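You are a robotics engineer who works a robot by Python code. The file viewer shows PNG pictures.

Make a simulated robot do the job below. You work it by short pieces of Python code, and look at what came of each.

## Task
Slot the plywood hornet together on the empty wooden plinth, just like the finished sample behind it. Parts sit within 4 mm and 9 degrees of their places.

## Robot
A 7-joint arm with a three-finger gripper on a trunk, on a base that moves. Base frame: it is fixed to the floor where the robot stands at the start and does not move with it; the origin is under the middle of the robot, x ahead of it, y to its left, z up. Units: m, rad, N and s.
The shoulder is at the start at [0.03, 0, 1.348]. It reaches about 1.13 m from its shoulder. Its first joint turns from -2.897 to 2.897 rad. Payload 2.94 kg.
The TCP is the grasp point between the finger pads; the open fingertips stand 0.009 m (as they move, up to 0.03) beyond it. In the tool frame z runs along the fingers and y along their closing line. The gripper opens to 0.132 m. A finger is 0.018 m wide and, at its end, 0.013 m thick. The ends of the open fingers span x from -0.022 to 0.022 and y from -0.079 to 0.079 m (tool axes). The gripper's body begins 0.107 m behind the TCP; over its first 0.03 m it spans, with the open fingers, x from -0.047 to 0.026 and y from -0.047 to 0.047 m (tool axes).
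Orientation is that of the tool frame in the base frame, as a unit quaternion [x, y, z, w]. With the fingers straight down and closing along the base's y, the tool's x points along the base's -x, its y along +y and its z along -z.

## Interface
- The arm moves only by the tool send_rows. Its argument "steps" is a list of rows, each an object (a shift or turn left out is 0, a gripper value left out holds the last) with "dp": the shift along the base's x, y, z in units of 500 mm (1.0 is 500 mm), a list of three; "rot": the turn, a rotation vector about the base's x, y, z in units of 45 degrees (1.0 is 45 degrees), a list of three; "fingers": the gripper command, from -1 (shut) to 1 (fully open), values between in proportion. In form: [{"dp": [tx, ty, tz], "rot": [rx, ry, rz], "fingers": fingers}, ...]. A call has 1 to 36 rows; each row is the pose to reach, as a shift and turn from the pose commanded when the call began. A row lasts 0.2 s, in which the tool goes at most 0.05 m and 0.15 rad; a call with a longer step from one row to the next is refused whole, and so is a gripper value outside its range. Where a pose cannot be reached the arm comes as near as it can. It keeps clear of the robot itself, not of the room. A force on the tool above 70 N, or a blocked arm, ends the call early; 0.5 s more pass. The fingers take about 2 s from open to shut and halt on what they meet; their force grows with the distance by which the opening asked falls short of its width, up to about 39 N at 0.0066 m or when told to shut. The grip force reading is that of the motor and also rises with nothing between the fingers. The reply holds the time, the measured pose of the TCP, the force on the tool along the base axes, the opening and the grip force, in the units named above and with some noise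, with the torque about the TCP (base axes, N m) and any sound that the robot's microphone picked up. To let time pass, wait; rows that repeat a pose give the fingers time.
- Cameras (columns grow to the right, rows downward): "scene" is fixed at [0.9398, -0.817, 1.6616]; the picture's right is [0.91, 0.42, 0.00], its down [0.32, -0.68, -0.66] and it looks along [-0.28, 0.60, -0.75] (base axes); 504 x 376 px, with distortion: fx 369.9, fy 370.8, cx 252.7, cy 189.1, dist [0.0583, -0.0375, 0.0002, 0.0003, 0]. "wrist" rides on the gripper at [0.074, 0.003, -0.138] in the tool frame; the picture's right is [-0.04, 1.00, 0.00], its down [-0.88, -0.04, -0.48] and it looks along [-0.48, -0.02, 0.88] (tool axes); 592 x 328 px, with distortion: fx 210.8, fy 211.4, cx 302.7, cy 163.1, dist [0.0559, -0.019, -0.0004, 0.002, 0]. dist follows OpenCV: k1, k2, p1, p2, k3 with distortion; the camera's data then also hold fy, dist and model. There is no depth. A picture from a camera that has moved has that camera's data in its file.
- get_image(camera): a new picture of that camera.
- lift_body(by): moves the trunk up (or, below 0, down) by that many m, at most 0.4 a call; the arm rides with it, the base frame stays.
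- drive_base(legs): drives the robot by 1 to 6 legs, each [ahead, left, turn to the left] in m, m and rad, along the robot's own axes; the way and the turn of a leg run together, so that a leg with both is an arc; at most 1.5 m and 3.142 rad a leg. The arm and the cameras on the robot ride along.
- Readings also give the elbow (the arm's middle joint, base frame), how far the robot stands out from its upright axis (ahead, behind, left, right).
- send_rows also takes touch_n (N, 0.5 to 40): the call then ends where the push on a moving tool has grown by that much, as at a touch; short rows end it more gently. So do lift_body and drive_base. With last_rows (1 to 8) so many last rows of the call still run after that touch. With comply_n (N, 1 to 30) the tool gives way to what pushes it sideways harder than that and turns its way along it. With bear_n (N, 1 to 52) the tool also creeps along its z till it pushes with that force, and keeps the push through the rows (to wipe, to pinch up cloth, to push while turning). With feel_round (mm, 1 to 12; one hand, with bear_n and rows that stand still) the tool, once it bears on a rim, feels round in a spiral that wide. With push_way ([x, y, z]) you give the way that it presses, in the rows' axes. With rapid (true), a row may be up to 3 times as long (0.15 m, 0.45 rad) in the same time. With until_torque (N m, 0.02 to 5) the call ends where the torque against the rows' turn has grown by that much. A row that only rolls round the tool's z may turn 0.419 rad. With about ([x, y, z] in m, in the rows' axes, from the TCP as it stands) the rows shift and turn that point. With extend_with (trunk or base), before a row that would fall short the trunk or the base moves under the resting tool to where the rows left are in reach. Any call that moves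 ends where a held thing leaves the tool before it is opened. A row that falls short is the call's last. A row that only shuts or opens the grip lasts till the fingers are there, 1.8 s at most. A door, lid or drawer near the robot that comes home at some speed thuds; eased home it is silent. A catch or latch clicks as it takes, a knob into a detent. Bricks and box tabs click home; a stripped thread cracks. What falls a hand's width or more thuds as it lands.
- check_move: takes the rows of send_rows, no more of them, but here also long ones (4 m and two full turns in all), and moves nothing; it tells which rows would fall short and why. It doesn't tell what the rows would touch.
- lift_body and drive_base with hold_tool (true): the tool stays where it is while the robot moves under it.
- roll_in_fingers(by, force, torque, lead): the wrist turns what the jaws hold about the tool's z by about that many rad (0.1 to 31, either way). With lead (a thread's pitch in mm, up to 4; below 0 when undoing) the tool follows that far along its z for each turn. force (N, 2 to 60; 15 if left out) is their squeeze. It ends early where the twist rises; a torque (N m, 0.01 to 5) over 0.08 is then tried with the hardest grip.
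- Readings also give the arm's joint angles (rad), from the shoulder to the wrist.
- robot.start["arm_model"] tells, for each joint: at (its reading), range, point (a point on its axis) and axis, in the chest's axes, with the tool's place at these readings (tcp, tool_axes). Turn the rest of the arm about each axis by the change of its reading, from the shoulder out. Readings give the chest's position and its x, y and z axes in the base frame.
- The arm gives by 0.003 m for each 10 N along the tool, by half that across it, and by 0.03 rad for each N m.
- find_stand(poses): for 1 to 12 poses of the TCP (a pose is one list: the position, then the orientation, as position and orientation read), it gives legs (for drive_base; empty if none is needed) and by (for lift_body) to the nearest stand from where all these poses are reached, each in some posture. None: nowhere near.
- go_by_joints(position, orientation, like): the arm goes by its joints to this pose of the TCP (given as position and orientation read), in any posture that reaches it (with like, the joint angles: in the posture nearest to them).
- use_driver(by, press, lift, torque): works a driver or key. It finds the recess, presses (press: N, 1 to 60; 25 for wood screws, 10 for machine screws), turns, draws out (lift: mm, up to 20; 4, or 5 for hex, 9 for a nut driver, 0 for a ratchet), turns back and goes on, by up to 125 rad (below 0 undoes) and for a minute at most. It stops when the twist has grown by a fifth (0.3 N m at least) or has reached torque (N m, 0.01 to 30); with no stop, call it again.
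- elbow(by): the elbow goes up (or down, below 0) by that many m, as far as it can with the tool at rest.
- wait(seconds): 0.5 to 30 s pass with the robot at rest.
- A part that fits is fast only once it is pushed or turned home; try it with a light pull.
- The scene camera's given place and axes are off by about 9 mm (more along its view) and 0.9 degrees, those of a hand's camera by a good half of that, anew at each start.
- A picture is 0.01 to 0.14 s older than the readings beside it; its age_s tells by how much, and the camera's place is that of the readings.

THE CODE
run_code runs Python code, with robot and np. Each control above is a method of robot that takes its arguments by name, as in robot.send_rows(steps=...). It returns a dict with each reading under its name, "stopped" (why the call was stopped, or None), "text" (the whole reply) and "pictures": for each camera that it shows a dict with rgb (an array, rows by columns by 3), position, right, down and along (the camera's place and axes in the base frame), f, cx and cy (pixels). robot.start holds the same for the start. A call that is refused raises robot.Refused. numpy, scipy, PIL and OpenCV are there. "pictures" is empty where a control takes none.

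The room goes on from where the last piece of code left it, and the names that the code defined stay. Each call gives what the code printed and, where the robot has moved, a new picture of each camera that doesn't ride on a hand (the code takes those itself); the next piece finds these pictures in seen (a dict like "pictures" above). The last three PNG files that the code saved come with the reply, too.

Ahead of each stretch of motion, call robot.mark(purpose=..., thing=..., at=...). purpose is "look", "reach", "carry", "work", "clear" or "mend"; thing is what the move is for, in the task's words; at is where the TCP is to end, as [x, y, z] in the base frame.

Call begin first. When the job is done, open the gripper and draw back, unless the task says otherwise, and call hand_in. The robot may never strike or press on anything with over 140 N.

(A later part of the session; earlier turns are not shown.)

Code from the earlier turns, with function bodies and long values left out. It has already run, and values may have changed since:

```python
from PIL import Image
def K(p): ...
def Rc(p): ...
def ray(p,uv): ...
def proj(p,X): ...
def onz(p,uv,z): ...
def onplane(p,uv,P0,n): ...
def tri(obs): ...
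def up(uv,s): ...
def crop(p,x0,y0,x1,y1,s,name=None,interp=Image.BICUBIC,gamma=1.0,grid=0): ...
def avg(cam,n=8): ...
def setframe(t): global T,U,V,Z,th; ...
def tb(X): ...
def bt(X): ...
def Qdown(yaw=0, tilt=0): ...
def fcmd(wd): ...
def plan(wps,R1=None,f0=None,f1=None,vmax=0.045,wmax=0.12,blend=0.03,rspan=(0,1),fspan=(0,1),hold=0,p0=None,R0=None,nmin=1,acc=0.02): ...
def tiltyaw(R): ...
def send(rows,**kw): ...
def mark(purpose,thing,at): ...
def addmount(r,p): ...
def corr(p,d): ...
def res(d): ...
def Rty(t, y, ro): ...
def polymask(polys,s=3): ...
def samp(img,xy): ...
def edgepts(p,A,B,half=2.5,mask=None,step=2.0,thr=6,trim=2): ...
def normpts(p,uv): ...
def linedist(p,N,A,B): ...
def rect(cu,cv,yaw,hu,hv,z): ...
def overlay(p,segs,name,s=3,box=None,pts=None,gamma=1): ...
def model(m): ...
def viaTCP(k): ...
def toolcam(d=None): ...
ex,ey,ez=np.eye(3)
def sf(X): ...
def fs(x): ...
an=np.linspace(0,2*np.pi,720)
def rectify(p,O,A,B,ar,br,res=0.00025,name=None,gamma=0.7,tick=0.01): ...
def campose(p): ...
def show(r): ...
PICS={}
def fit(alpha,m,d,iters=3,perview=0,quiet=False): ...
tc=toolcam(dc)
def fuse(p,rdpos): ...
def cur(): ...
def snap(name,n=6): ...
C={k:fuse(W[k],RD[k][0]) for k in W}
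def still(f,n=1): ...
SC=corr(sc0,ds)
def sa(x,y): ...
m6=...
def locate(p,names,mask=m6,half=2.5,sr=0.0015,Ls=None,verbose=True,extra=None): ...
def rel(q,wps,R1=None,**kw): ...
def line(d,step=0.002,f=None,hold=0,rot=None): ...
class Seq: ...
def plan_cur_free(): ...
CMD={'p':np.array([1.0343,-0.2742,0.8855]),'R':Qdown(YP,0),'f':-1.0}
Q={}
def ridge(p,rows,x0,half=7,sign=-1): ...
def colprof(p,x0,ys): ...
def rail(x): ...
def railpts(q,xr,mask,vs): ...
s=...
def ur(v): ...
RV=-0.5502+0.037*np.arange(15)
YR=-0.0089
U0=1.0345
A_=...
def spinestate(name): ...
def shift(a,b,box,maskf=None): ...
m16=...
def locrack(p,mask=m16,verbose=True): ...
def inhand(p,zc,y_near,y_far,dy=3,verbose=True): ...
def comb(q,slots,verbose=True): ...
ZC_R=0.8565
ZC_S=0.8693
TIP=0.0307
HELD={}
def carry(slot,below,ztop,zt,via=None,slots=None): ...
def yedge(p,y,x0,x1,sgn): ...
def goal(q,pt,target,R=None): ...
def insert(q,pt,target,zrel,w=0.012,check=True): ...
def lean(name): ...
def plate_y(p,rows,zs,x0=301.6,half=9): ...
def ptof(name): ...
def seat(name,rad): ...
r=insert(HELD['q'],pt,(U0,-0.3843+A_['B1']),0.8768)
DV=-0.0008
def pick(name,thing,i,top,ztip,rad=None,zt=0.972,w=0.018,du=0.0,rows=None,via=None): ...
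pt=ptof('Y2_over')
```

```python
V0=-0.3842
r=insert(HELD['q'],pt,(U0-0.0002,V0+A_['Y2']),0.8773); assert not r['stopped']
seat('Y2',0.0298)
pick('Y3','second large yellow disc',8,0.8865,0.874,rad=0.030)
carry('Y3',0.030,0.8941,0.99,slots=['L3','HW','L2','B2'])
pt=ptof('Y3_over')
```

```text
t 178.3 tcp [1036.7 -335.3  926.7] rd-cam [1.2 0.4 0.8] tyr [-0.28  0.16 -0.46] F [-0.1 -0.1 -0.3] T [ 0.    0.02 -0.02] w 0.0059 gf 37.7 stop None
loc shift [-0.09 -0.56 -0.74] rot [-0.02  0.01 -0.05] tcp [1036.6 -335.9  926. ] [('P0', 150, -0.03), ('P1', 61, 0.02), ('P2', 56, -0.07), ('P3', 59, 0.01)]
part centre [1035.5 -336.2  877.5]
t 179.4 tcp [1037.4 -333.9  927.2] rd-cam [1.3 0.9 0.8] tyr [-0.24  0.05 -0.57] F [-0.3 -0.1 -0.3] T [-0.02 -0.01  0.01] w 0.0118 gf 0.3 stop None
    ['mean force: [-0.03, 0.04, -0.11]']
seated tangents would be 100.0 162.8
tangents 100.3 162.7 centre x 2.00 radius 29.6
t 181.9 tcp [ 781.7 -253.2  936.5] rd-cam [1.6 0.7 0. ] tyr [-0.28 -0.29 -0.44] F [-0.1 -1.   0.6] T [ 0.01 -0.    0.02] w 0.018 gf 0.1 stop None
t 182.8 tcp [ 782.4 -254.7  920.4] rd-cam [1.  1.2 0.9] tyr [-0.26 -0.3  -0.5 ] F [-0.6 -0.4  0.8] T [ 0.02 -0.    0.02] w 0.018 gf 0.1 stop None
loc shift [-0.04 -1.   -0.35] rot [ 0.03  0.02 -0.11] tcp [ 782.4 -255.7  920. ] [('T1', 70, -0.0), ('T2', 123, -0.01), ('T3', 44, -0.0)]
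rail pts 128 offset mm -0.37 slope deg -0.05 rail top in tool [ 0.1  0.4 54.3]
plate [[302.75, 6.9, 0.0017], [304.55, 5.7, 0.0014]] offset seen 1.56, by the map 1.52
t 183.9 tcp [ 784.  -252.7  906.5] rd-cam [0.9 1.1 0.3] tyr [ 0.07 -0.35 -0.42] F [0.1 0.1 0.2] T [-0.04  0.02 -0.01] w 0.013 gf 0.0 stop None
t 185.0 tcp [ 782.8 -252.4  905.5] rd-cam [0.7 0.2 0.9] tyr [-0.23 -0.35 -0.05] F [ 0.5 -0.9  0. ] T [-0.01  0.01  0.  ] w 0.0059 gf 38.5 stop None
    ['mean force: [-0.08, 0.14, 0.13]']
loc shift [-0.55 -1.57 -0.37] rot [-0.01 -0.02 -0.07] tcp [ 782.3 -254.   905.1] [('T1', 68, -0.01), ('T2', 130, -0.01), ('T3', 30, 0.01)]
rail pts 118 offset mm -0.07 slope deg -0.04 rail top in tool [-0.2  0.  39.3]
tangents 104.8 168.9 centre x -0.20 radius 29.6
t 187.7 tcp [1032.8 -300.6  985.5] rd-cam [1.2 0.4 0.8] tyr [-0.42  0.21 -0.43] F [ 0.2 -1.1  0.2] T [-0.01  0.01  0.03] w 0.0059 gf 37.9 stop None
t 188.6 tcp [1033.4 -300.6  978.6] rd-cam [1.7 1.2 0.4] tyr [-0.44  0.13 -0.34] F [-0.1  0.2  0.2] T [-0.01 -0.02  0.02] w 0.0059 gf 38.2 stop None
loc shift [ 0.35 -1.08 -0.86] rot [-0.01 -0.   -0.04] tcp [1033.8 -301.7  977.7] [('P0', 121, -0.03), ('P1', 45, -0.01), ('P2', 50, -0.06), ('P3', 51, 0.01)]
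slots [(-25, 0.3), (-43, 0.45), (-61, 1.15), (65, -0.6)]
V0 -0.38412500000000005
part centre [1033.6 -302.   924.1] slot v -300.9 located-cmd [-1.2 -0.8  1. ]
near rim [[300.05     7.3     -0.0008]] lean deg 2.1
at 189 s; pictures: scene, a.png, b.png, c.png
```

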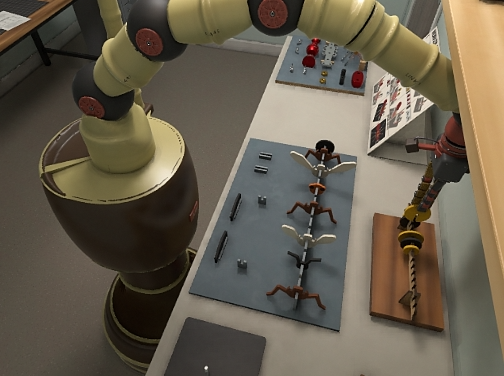

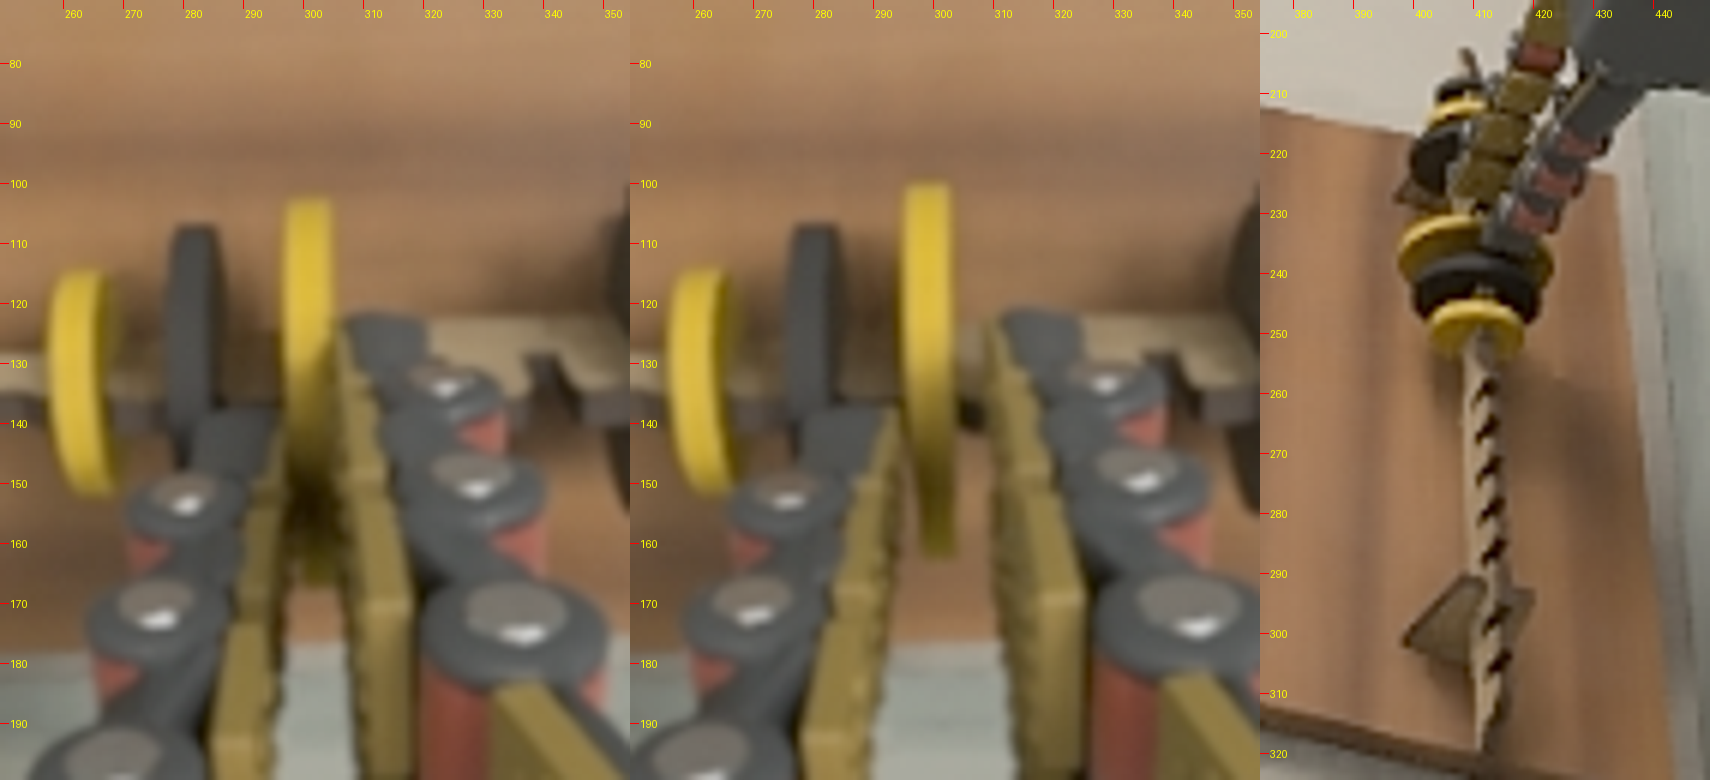

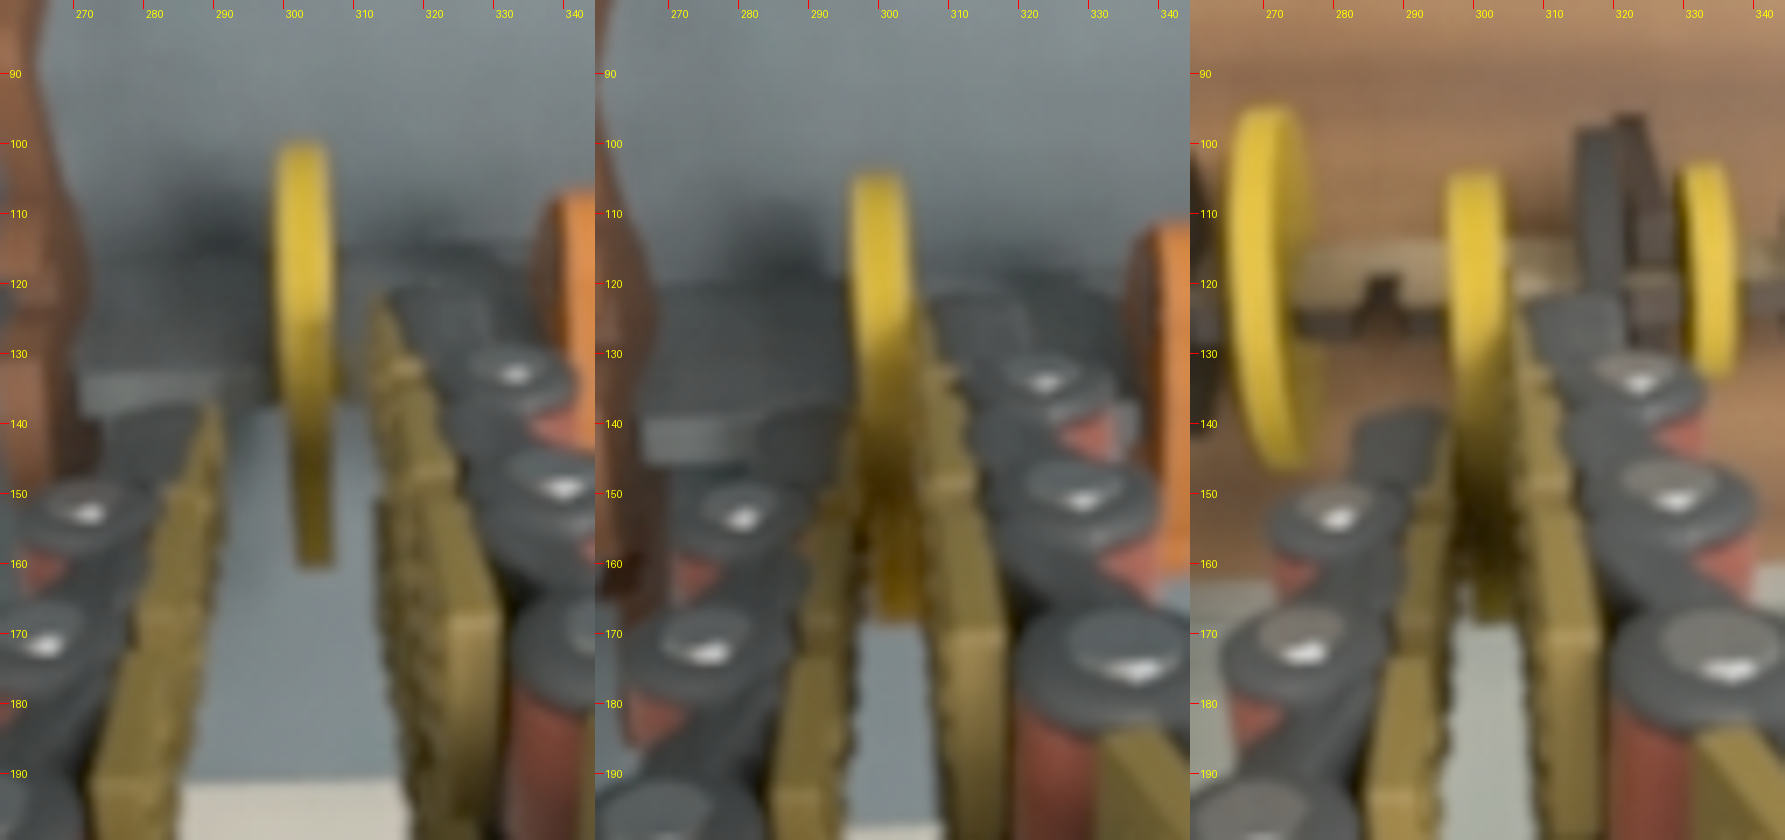

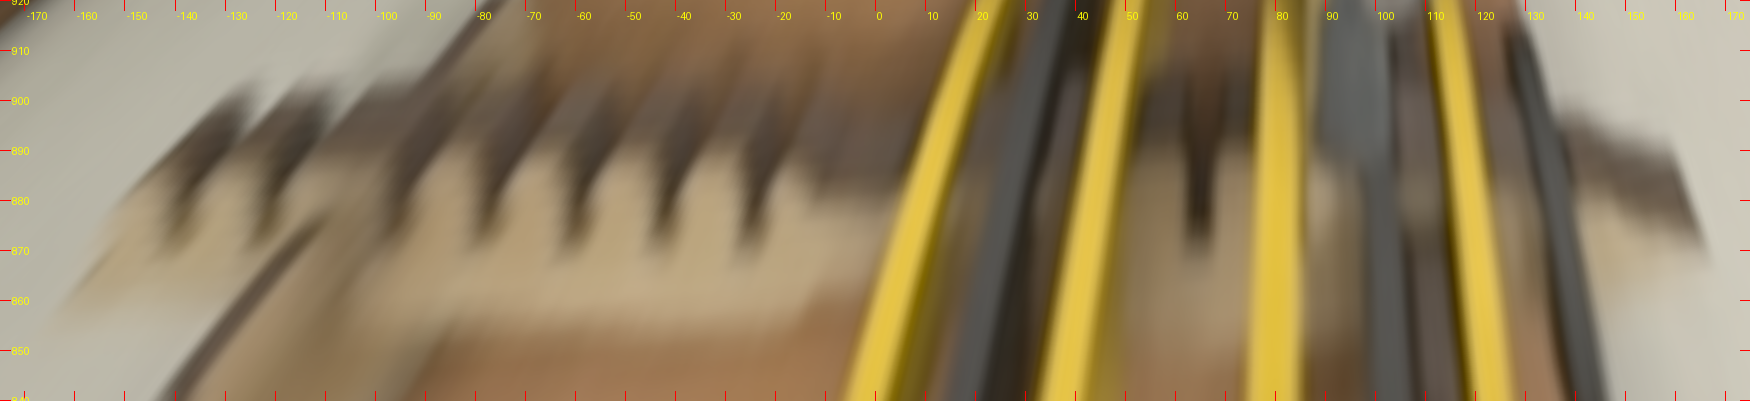

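```python
BH=[np.array([-0.0007,-0.0001])]
def insert(q,pt,target,zrel,w=0.012):
    tg=goal(q,pt,(target[0],target[1],zrel)); p0=CMD['p']
    bnow=(tb(q['tp'])-p0)[:2]; tg[:2]+=0.5*(bnow-np.mean(BH[-4:],0))
    assert np.linalg.norm((tg-p0)[:2])<0.0035,'large correction'
    mark('work',HELD['thing']+' into its slot',tg)
    r=Seq().lin((tg[0],tg[1],p0[2]-0.002),0.003).lin(tg,0.004).go(touch_n=2.5)
    p=snap(HELD['name']+'_in',3); q=locate(p,['P0','P1','P2','P3']); HELD['qin']=q; b=(tb(q['tp'])-CMD['p'])[:2]
    print('part centre',(tb(q['tp']+q['tR'].apply(pt))*1000).round(1),'aim',np.round(np.array(target)*1000,1),'bias',(b*1000).round(1)); ims=[crop(p,250,70,355,200,6,gamma=0.7,grid=10)]
    if not r['stopped']:
        BH.append(b)
        mark('clear',HELD['thing'],CMD['p'])
        Seq().grip(w).go()
        p=snap(HELD['name']+'_rel',3); ims.append(crop(p,250,70,355,200,6,gamma=0.7,grid=10)); HELD['qrel']=locate(p,['P0','P1','P2','P3'],mask=m16,verbose=False)
    s1=avg('scene',6); ims.append(crop(s1,375,195,450,325,6,gamma=0.7,grid=10))
    Image.fromarray(np.hstack([np.array(x) for x in ims])).save('a.png')
    return r
r=insert(HELD['q'],pt,(U0,-0.3848+A_['Y3']),0.877); assert not r['stopped']
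seat('Y3',0.0298)
V0=-0.3846; DV=-0.001
pick('B2','large black disc',14,0.8865,0.8765,rad=0.030,zt=0.98)
carry('B2',0.030,0.8993,1.005,via=[(0.90,-0.24,1.005)],slots=['L3','HW','L2'])
pt=ptof('B2_over')
```

```text
t 191.7 tcp [1037.1 -300.1  926.4] rd-cam [ 0.6  0.8 -0.2] tyr [-0.04  0.2  -0.37] F [-0.6  0.3 -0.2] T [0.02 0.02 0.04] w 0.0059 gf 38.1 stop None
loc shift [-0.17 -0.37 -0.97] rot [-0.01  0.02 -0.09] tcp [1036.9 -300.4  925.4] [('P0', 150, -0.04), ('P1', 58, 0.03), ('P2', 61, -0.06), ('P3', 60, 0.04)]
part centre [1037.1 -301.5  876.8] aim [1034.5 -301.5] bias [ 1.3 -0.4]
t 192.6 tcp [1037.2 -299.9  925.8] rd-cam [0.5 0.8 0.1] tyr [-0.16  0.05 -0.45] F [-0.8 -0.5  0.1] T [-0.01 -0.01 -0.01] w 0.0121 gf 0.1 stop None
    ['mean force: [-0.15, -0.18, 0.17]']
seated tangents would be 100.1 163.3
tangents 99.6 162.6 centre x 2.94 radius 29.6
t 195.5 tcp [784.1 -30.9 936.4] rd-cam [0.9 0.5 0.4] tyr [-0.34 -0.44 -0.56] F [ 0.4 -1.3 -0.1] T [0.02 0.03 0.04] w 0.0179 gf 0.2 stop None
t 196.5 tcp [785.3 -32.6 921.2] rd-cam [1.3 0.5 0.7] tyr [-0.34 -0.39 -0.59] F [ 0.6  0.7 -0.3] T [-0.   -0.01  0.  ] w 0.0179 gf 0.1 stop None
loc shift [-1.02  0.57 -0.65] rot [ 0.04  0.02 -0.04] tcp [784.2 -32.  920.6] [('T1', 59, 0.02), ('T2', 117, -0.01)]
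rail pts 56 offset mm -0.41 slope deg -0.08 rail top in tool [-0.1  0.5 54.8]
plate [[302.05, 6.1, 0.001], [303.9, 5.6, 0.0008]] offset seen 0.90, by the map -0.22
t 197.6 tcp [783.4 -32.4 908.6] rd-cam [ 0.6  1.3 -0.2] tyr [-0.11 -0.36 -0.05] F [-0.7 -0.5  0.2] T [-0.01 -0.02  0.03] w 0.0126 gf 0.0 stop None
t 198.8 tcp [783.8 -32.4 908.6] rd-cam [ 0.6  1.3 -0.2] tyr [-0.18 -0.36 -0.12] F [ 0.1 -0.   0.2] T [-0.02  0.02  0.02] w 0.006 gf 38.8 stop None
    ['mean force: [0.43, 0.07, -0.11]']
loc shift [-0.41 -0.23 -0.35] rot [ 0.01  0.01 -0.03] tcp [783.4 -32.7 908.3] [('T1', 65, 0.0), ('T2', 114, -0.0)]
rail pts 50 offset mm -0.61 slope deg -0.10 rail top in tool [-0.5  0.1 42.6]
tangents 103.5 166.9 centre x 0.17 radius 29.6
t 202.1 tcp [1034.2 -318.   994.2] rd-cam [1.4 0.7 0.4] tyr [-0.24  0.13 -0.32] F [0.4 1.  0.8] T [ 0.02 -0.01  0.  ] w 0.006 gf 38.3 stop None
t 202.9 tcp [1034.7 -317.2  985.3] rd-cam [1.6 0.2 0.2] tyr [-0.29  0.19 -0.4 ] F [ 1.3 -0.1 -0.3] T [-0.01  0.01  0.  ] w 0.006 gf 38.2 stop None
loc shift [-0.4  -0.8  -0.37] rot [-0.02 -0.   -0.08] tcp [1034.3 -318.   984.9] [('P0', 119, -0.01), ('P1', 49, -0.0), ('P2', 45, -0.04), ('P3', 50, 0.02)]
slots [(-25, 0.5), (-43, 0.9), (-61, 1.1)]
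V0 -0.38360000000000005
part centre [1034.2 -318.4  928.1] slot v -319.3 located-cmd [-0.3  1.3 -0.2]
near rim [[302.1     6.8     0.001]] lean deg -2.3
at 203 s; pictures: scene, a.png, b.png, c.png
```

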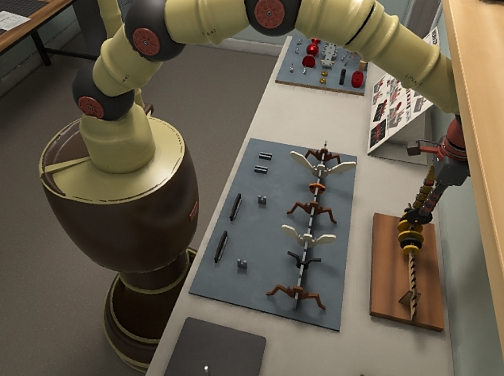

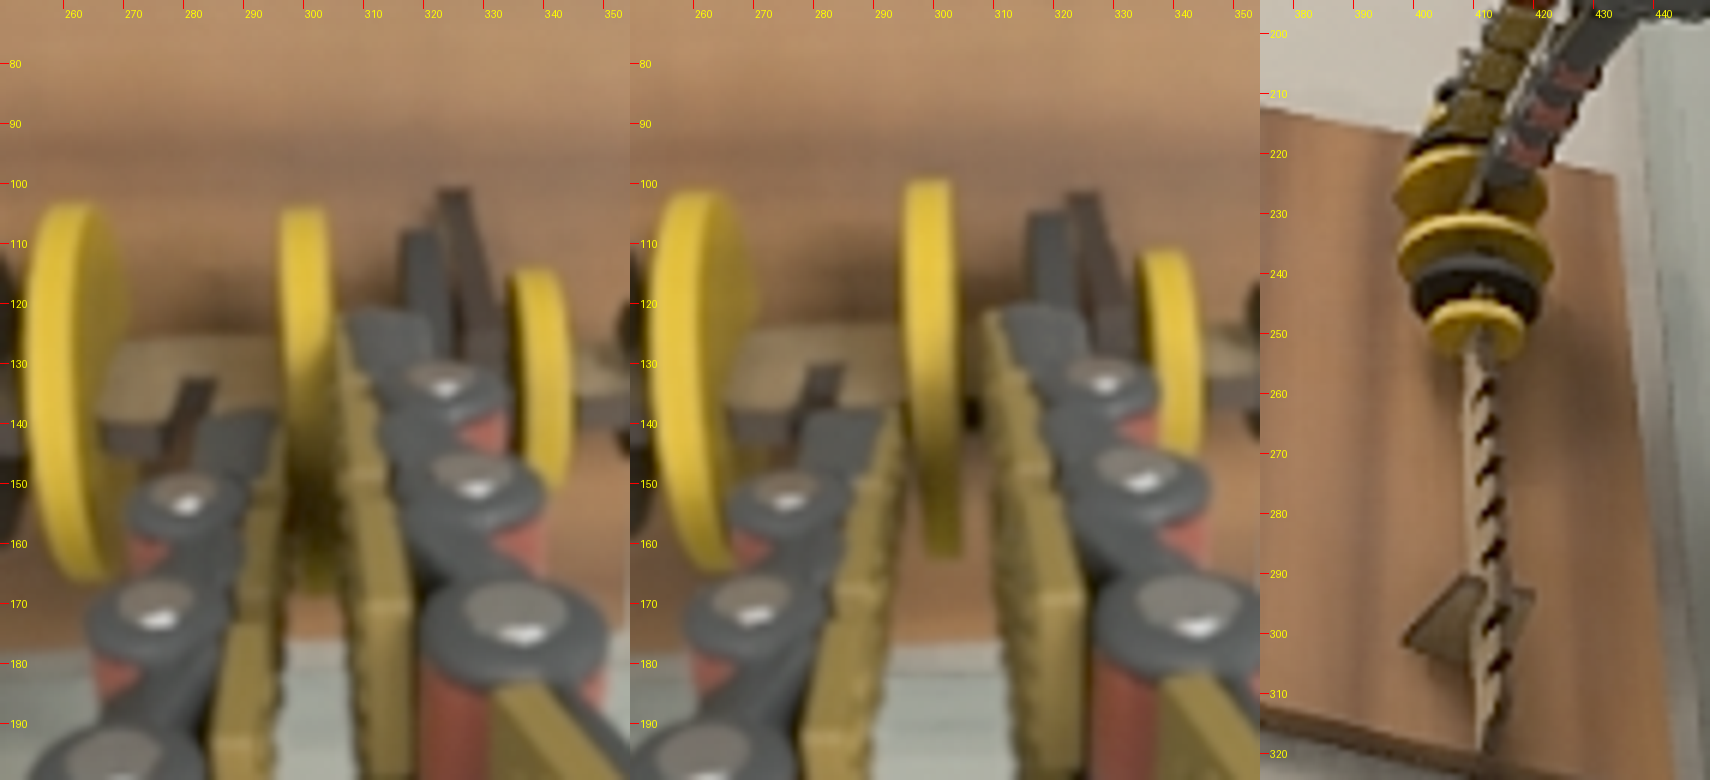

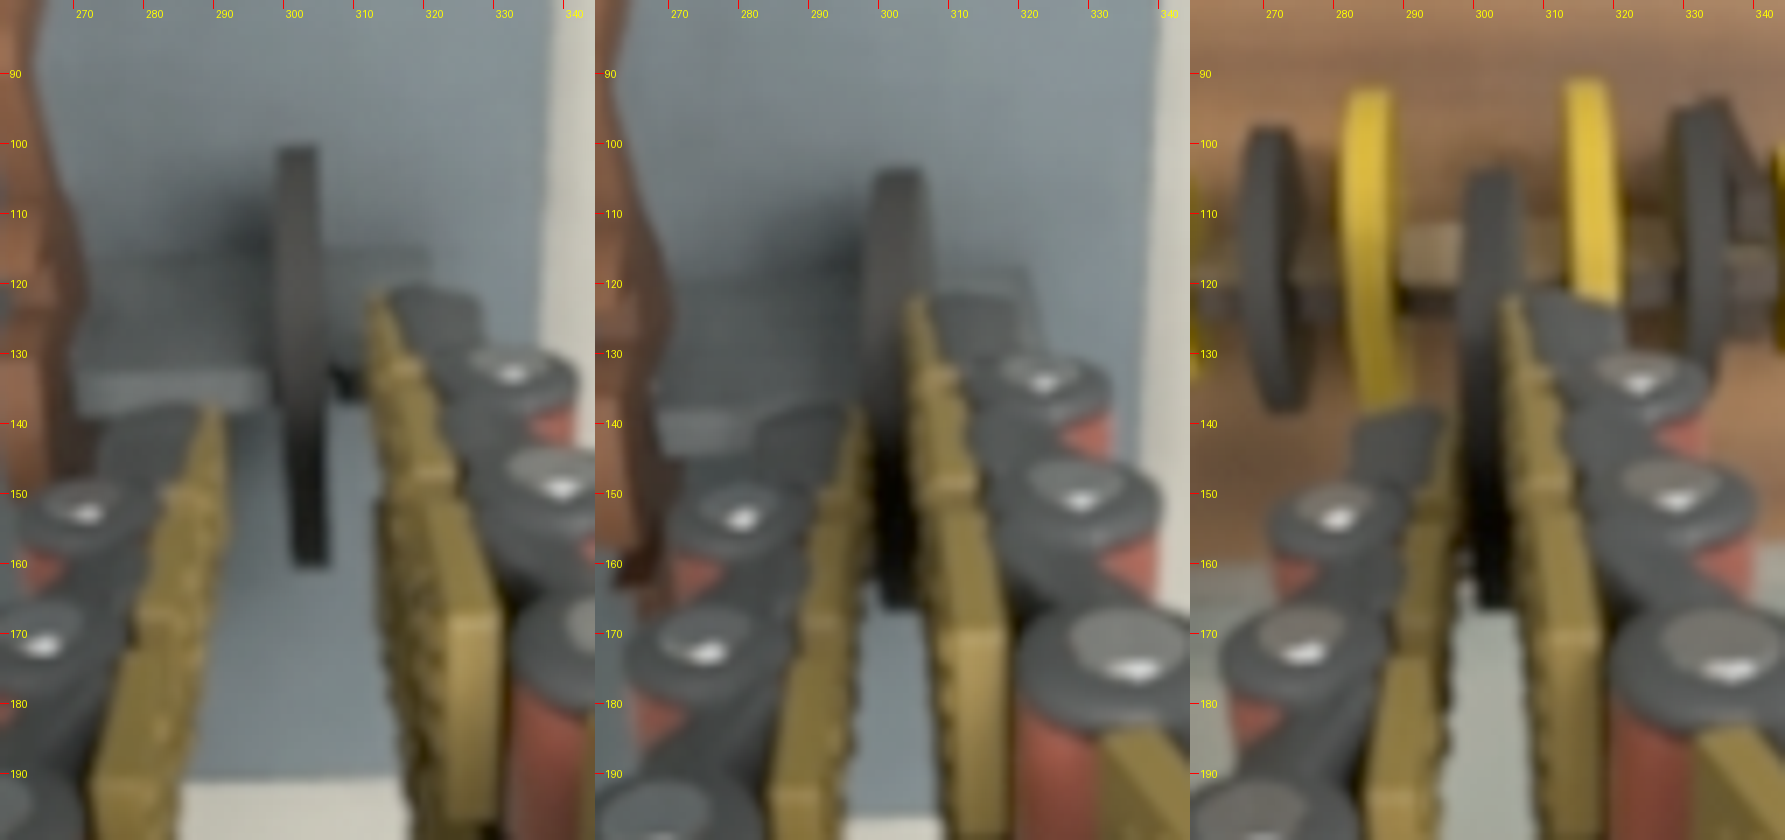

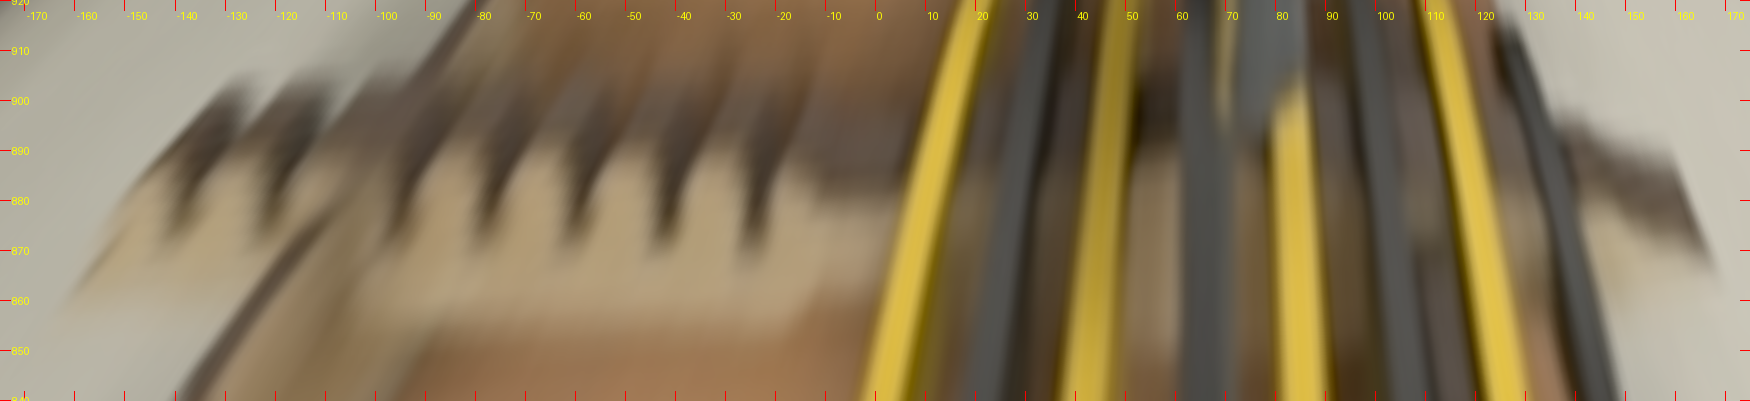

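```python
import inspect
r=insert(HELD['q'],pt,(U0-0.0004,-0.3847+A_['B2']),0.8795)
print(r['stopped'], r['ft_force'])
if not r['stopped']: seat('B2',0.0298)
```

```text
t 206.3 tcp [1033.6 -318.8  932.1] rd-cam [1.7 1.2 0.5] tyr [-0.12  0.12 -0.38] F [ 1.   0.6 -0.5] T [-0.02 -0.04 -0.02] w 0.006 gf 38.3 stop None
loc shift [-0.72 -0.98 -0.73] rot [-0.02  0.02 -0.04] tcp [1032.9 -319.8  931.4] [('P0', 145, -0.03), ('P1', 55, 0.01), ('P2', 54, -0.04), ('P3', 57, 0.03)]
part centre [1032.9 -319.2  879.6] aim [1034.1 -319.4] bias [-1.3  0.7]
t 207.0 tcp [1034.  -319.   932.6] rd-cam [1.4 0.7 0.5] tyr [-0.23  0.13 -0.37] F [-0.8 -0.6  0.5] T [0.01 0.02 0.02] w 0.0121 gf 0.1 stop None
    ['mean force: [0.16, 0.11, -0.15]']
None [0.9, 0.8, -0.5]
seated tangents would be 102.4 163.1
tangents 102.2 162.4 centre x -0.81 radius 29.5
at 207 s; pictures: scene, a.png
```

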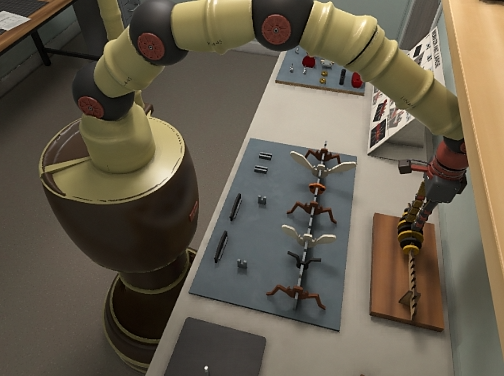

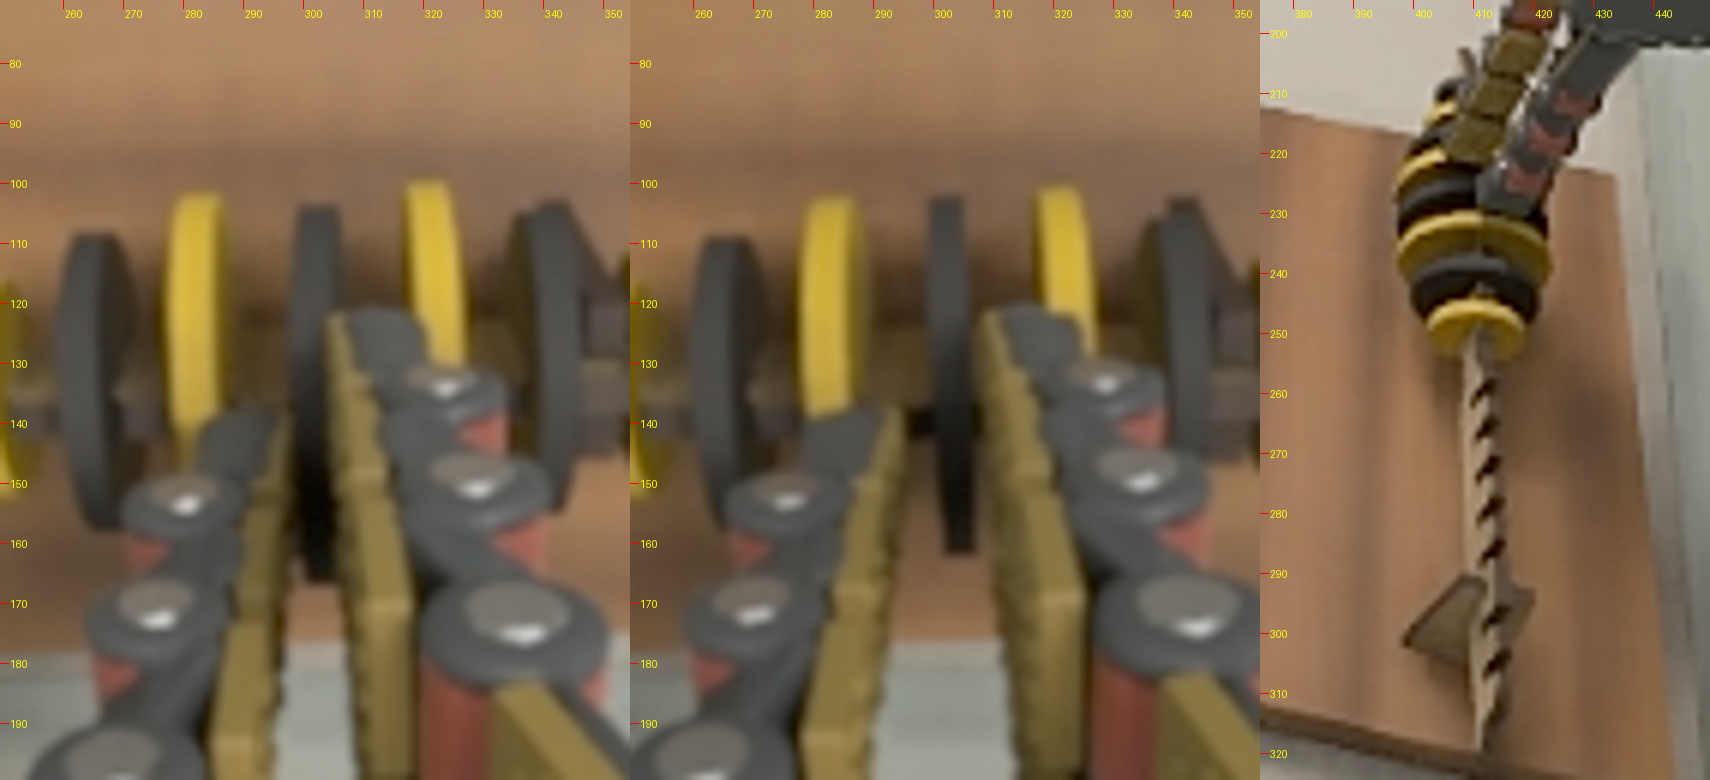

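```python
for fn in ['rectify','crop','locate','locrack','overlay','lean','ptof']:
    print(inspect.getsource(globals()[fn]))
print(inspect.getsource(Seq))
print(list(PICS.keys()))
print({k:(tb(q['position']).round(3)) for k,q in (Q.items() if isinstance(Q,dict) else enumerate(Q))})
print({k:(tb(q['position']).round(3)) for k,q in (C.items() if isinstance(C,dict) else enumerate(C))})
s=avg('scene',10)
crop(s,200,125,370,325,6,gamma=0.8,grid=20).save('a.png')
```

```text
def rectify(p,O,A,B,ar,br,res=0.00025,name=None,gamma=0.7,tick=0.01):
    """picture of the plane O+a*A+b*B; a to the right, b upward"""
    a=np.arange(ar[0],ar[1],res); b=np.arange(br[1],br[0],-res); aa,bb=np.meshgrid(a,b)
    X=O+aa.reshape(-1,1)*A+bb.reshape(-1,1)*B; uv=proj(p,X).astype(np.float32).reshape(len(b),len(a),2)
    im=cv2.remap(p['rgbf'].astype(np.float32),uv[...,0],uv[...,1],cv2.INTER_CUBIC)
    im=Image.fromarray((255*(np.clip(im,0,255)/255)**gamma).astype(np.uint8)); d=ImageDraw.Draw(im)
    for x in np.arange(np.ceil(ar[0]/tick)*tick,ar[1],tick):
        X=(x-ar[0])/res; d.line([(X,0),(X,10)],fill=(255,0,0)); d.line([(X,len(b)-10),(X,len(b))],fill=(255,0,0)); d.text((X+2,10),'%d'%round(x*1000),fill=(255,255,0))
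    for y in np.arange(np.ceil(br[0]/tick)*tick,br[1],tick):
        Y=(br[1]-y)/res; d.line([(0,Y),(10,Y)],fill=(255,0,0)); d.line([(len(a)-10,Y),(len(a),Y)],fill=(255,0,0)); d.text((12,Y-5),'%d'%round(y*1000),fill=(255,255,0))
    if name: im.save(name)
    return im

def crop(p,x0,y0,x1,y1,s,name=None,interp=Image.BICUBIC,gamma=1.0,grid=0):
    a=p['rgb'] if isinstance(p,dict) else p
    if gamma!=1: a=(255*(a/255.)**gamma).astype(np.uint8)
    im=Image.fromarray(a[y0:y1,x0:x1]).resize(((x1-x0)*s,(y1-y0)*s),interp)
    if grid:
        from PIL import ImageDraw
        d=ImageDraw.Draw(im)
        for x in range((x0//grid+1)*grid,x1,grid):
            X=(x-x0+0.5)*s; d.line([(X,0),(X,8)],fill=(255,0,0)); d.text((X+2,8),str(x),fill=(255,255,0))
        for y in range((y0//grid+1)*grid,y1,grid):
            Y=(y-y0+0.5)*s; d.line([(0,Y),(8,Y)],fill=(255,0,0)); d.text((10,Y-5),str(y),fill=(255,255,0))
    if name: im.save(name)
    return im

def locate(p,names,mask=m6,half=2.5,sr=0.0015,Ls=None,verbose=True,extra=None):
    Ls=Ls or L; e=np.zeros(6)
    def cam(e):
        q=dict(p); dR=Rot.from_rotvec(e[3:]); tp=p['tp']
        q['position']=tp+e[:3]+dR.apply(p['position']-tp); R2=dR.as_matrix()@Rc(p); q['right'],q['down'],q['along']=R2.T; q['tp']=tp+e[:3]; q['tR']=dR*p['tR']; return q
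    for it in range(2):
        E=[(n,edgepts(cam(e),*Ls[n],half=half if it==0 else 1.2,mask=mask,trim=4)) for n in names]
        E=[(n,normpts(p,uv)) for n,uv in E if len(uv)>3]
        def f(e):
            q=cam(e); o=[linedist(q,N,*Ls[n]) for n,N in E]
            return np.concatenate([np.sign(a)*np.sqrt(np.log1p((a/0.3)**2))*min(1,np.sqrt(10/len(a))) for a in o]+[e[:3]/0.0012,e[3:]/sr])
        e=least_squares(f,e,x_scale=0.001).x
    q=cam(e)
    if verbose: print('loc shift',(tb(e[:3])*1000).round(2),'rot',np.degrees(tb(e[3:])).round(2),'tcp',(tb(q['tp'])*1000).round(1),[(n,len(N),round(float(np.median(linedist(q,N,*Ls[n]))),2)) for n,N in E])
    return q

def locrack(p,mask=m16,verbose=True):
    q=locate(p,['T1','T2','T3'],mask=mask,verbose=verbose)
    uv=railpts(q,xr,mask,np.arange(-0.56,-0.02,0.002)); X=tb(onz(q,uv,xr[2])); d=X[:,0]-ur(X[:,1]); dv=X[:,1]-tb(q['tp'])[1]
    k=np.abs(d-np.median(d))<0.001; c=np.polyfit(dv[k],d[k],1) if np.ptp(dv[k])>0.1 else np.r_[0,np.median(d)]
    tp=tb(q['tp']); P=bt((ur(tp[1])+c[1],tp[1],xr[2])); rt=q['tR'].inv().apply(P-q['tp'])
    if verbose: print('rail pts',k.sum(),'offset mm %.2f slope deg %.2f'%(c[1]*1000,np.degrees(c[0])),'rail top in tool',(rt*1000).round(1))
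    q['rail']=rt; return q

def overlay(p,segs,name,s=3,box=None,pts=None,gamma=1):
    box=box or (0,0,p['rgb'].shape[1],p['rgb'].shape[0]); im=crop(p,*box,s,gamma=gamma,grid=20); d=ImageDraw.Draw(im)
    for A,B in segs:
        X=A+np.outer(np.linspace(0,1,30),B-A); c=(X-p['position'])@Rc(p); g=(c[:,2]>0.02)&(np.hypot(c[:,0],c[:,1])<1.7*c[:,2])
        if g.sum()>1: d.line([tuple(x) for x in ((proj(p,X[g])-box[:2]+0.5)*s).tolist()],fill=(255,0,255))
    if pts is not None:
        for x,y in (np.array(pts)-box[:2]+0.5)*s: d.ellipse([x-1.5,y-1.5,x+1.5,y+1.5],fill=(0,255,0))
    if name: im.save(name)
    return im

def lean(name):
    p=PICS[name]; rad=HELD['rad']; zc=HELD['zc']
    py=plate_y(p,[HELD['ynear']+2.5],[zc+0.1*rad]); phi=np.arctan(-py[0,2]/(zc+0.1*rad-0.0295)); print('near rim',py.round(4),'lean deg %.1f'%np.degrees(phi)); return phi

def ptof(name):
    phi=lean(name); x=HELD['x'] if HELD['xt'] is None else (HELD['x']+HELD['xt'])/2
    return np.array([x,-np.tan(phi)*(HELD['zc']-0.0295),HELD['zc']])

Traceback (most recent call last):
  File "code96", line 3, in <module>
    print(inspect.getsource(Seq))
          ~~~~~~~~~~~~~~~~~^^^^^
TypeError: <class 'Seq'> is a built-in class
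at 207 s; pictures: none, as the robot has not moved
```

```python
print(list(PICS.keys()))
print({k:(tb(q['position']).round(3).tolist()) for k,q in (Q.items() if isinstance(Q,dict) else enumerate(Q))})
print({k:(tb(q['position']).round(3).tolist()) for k,q in (C.items() if isinstance(C,dict) else enumerate(C))})
s=avg('scene',10)
crop(s,200,125,370,325,6,gamma=0.8,grid=20).save('a.png')
```

```text
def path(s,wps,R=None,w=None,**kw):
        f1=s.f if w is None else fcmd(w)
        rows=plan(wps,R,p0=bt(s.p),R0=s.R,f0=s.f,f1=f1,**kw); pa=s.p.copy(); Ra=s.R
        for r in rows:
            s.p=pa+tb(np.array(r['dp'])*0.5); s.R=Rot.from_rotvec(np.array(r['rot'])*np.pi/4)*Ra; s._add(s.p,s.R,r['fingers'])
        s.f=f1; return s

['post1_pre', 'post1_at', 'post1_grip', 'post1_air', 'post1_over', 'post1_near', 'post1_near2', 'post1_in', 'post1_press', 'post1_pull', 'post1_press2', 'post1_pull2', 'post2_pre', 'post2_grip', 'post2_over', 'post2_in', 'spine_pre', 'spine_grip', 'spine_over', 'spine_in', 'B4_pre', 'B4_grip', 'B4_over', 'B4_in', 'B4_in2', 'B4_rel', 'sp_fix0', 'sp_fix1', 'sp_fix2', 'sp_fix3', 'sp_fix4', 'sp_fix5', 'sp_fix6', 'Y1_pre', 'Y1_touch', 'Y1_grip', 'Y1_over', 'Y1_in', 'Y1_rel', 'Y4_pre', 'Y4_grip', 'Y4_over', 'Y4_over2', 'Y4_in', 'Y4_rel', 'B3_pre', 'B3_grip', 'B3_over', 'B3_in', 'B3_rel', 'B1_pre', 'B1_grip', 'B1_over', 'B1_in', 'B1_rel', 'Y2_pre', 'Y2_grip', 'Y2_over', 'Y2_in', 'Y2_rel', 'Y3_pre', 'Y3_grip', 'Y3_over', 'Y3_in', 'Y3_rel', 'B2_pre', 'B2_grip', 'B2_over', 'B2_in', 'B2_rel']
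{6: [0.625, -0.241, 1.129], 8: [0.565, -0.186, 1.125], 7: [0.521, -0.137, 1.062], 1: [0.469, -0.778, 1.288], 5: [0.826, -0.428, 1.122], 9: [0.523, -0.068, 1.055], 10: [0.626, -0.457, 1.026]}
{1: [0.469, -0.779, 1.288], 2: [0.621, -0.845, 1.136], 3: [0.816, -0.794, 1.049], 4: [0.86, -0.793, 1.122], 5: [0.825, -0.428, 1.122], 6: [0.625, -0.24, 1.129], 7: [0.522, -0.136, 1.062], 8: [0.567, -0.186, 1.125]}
at 207 s; pictures: a.png
```

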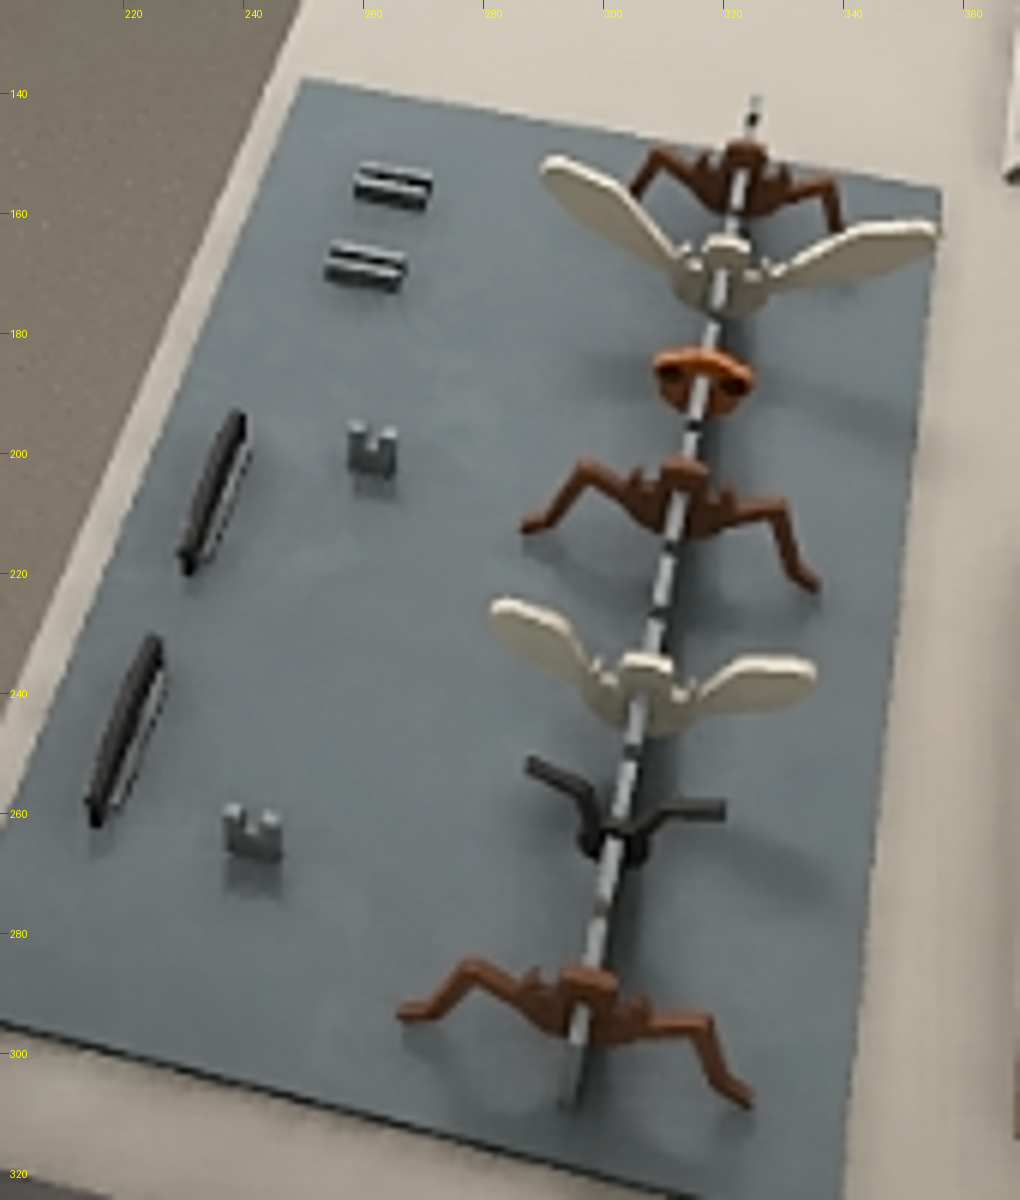

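```python
ims=[]
for i,q in [(0,SCq) for SCq in []]: pass
s=avg('scene',10); sq=dict(SC); sq['rgbf']=s['rgbf'] if 'rgbf' in s else s['rgb'].astype(float); sq['rgb']=s['rgb']
for i in (0,4,2):
    ims.append(np.array(rectify(sq,bt((ur(RV[i]),RV[i]-0.003,0)),U,Z,(-0.1,0.1),(0.80,0.93),res=0.00025)))
a=np.vstack(ims)
ims=[]
for i,k in ((7,10),(11,6),(9,10)):
    q=Q[k]; sgn=np.sign(tb(q['position'])[1]-RV[i])
    ims.append(np.array(rectify(q,bt((ur(RV[i]),RV[i]+0.003*sgn,0)),U,Z,(-0.1,0.1),(0.80,0.93),res=0.00025)))
Image.fromarray(np.hstack([a,np.vstack(ims)])).save('a.png')
crop(PICS['B2_pre'],0,0,592,328,3,gamma=0.8,grid=20).save('b.png')
crop(PICS['B2_rel'],0,0,592,328,3,gamma=0.8,grid=20).save('c.png')
```

```text
at 207 s; pictures: a.png, b.png, c.png
```

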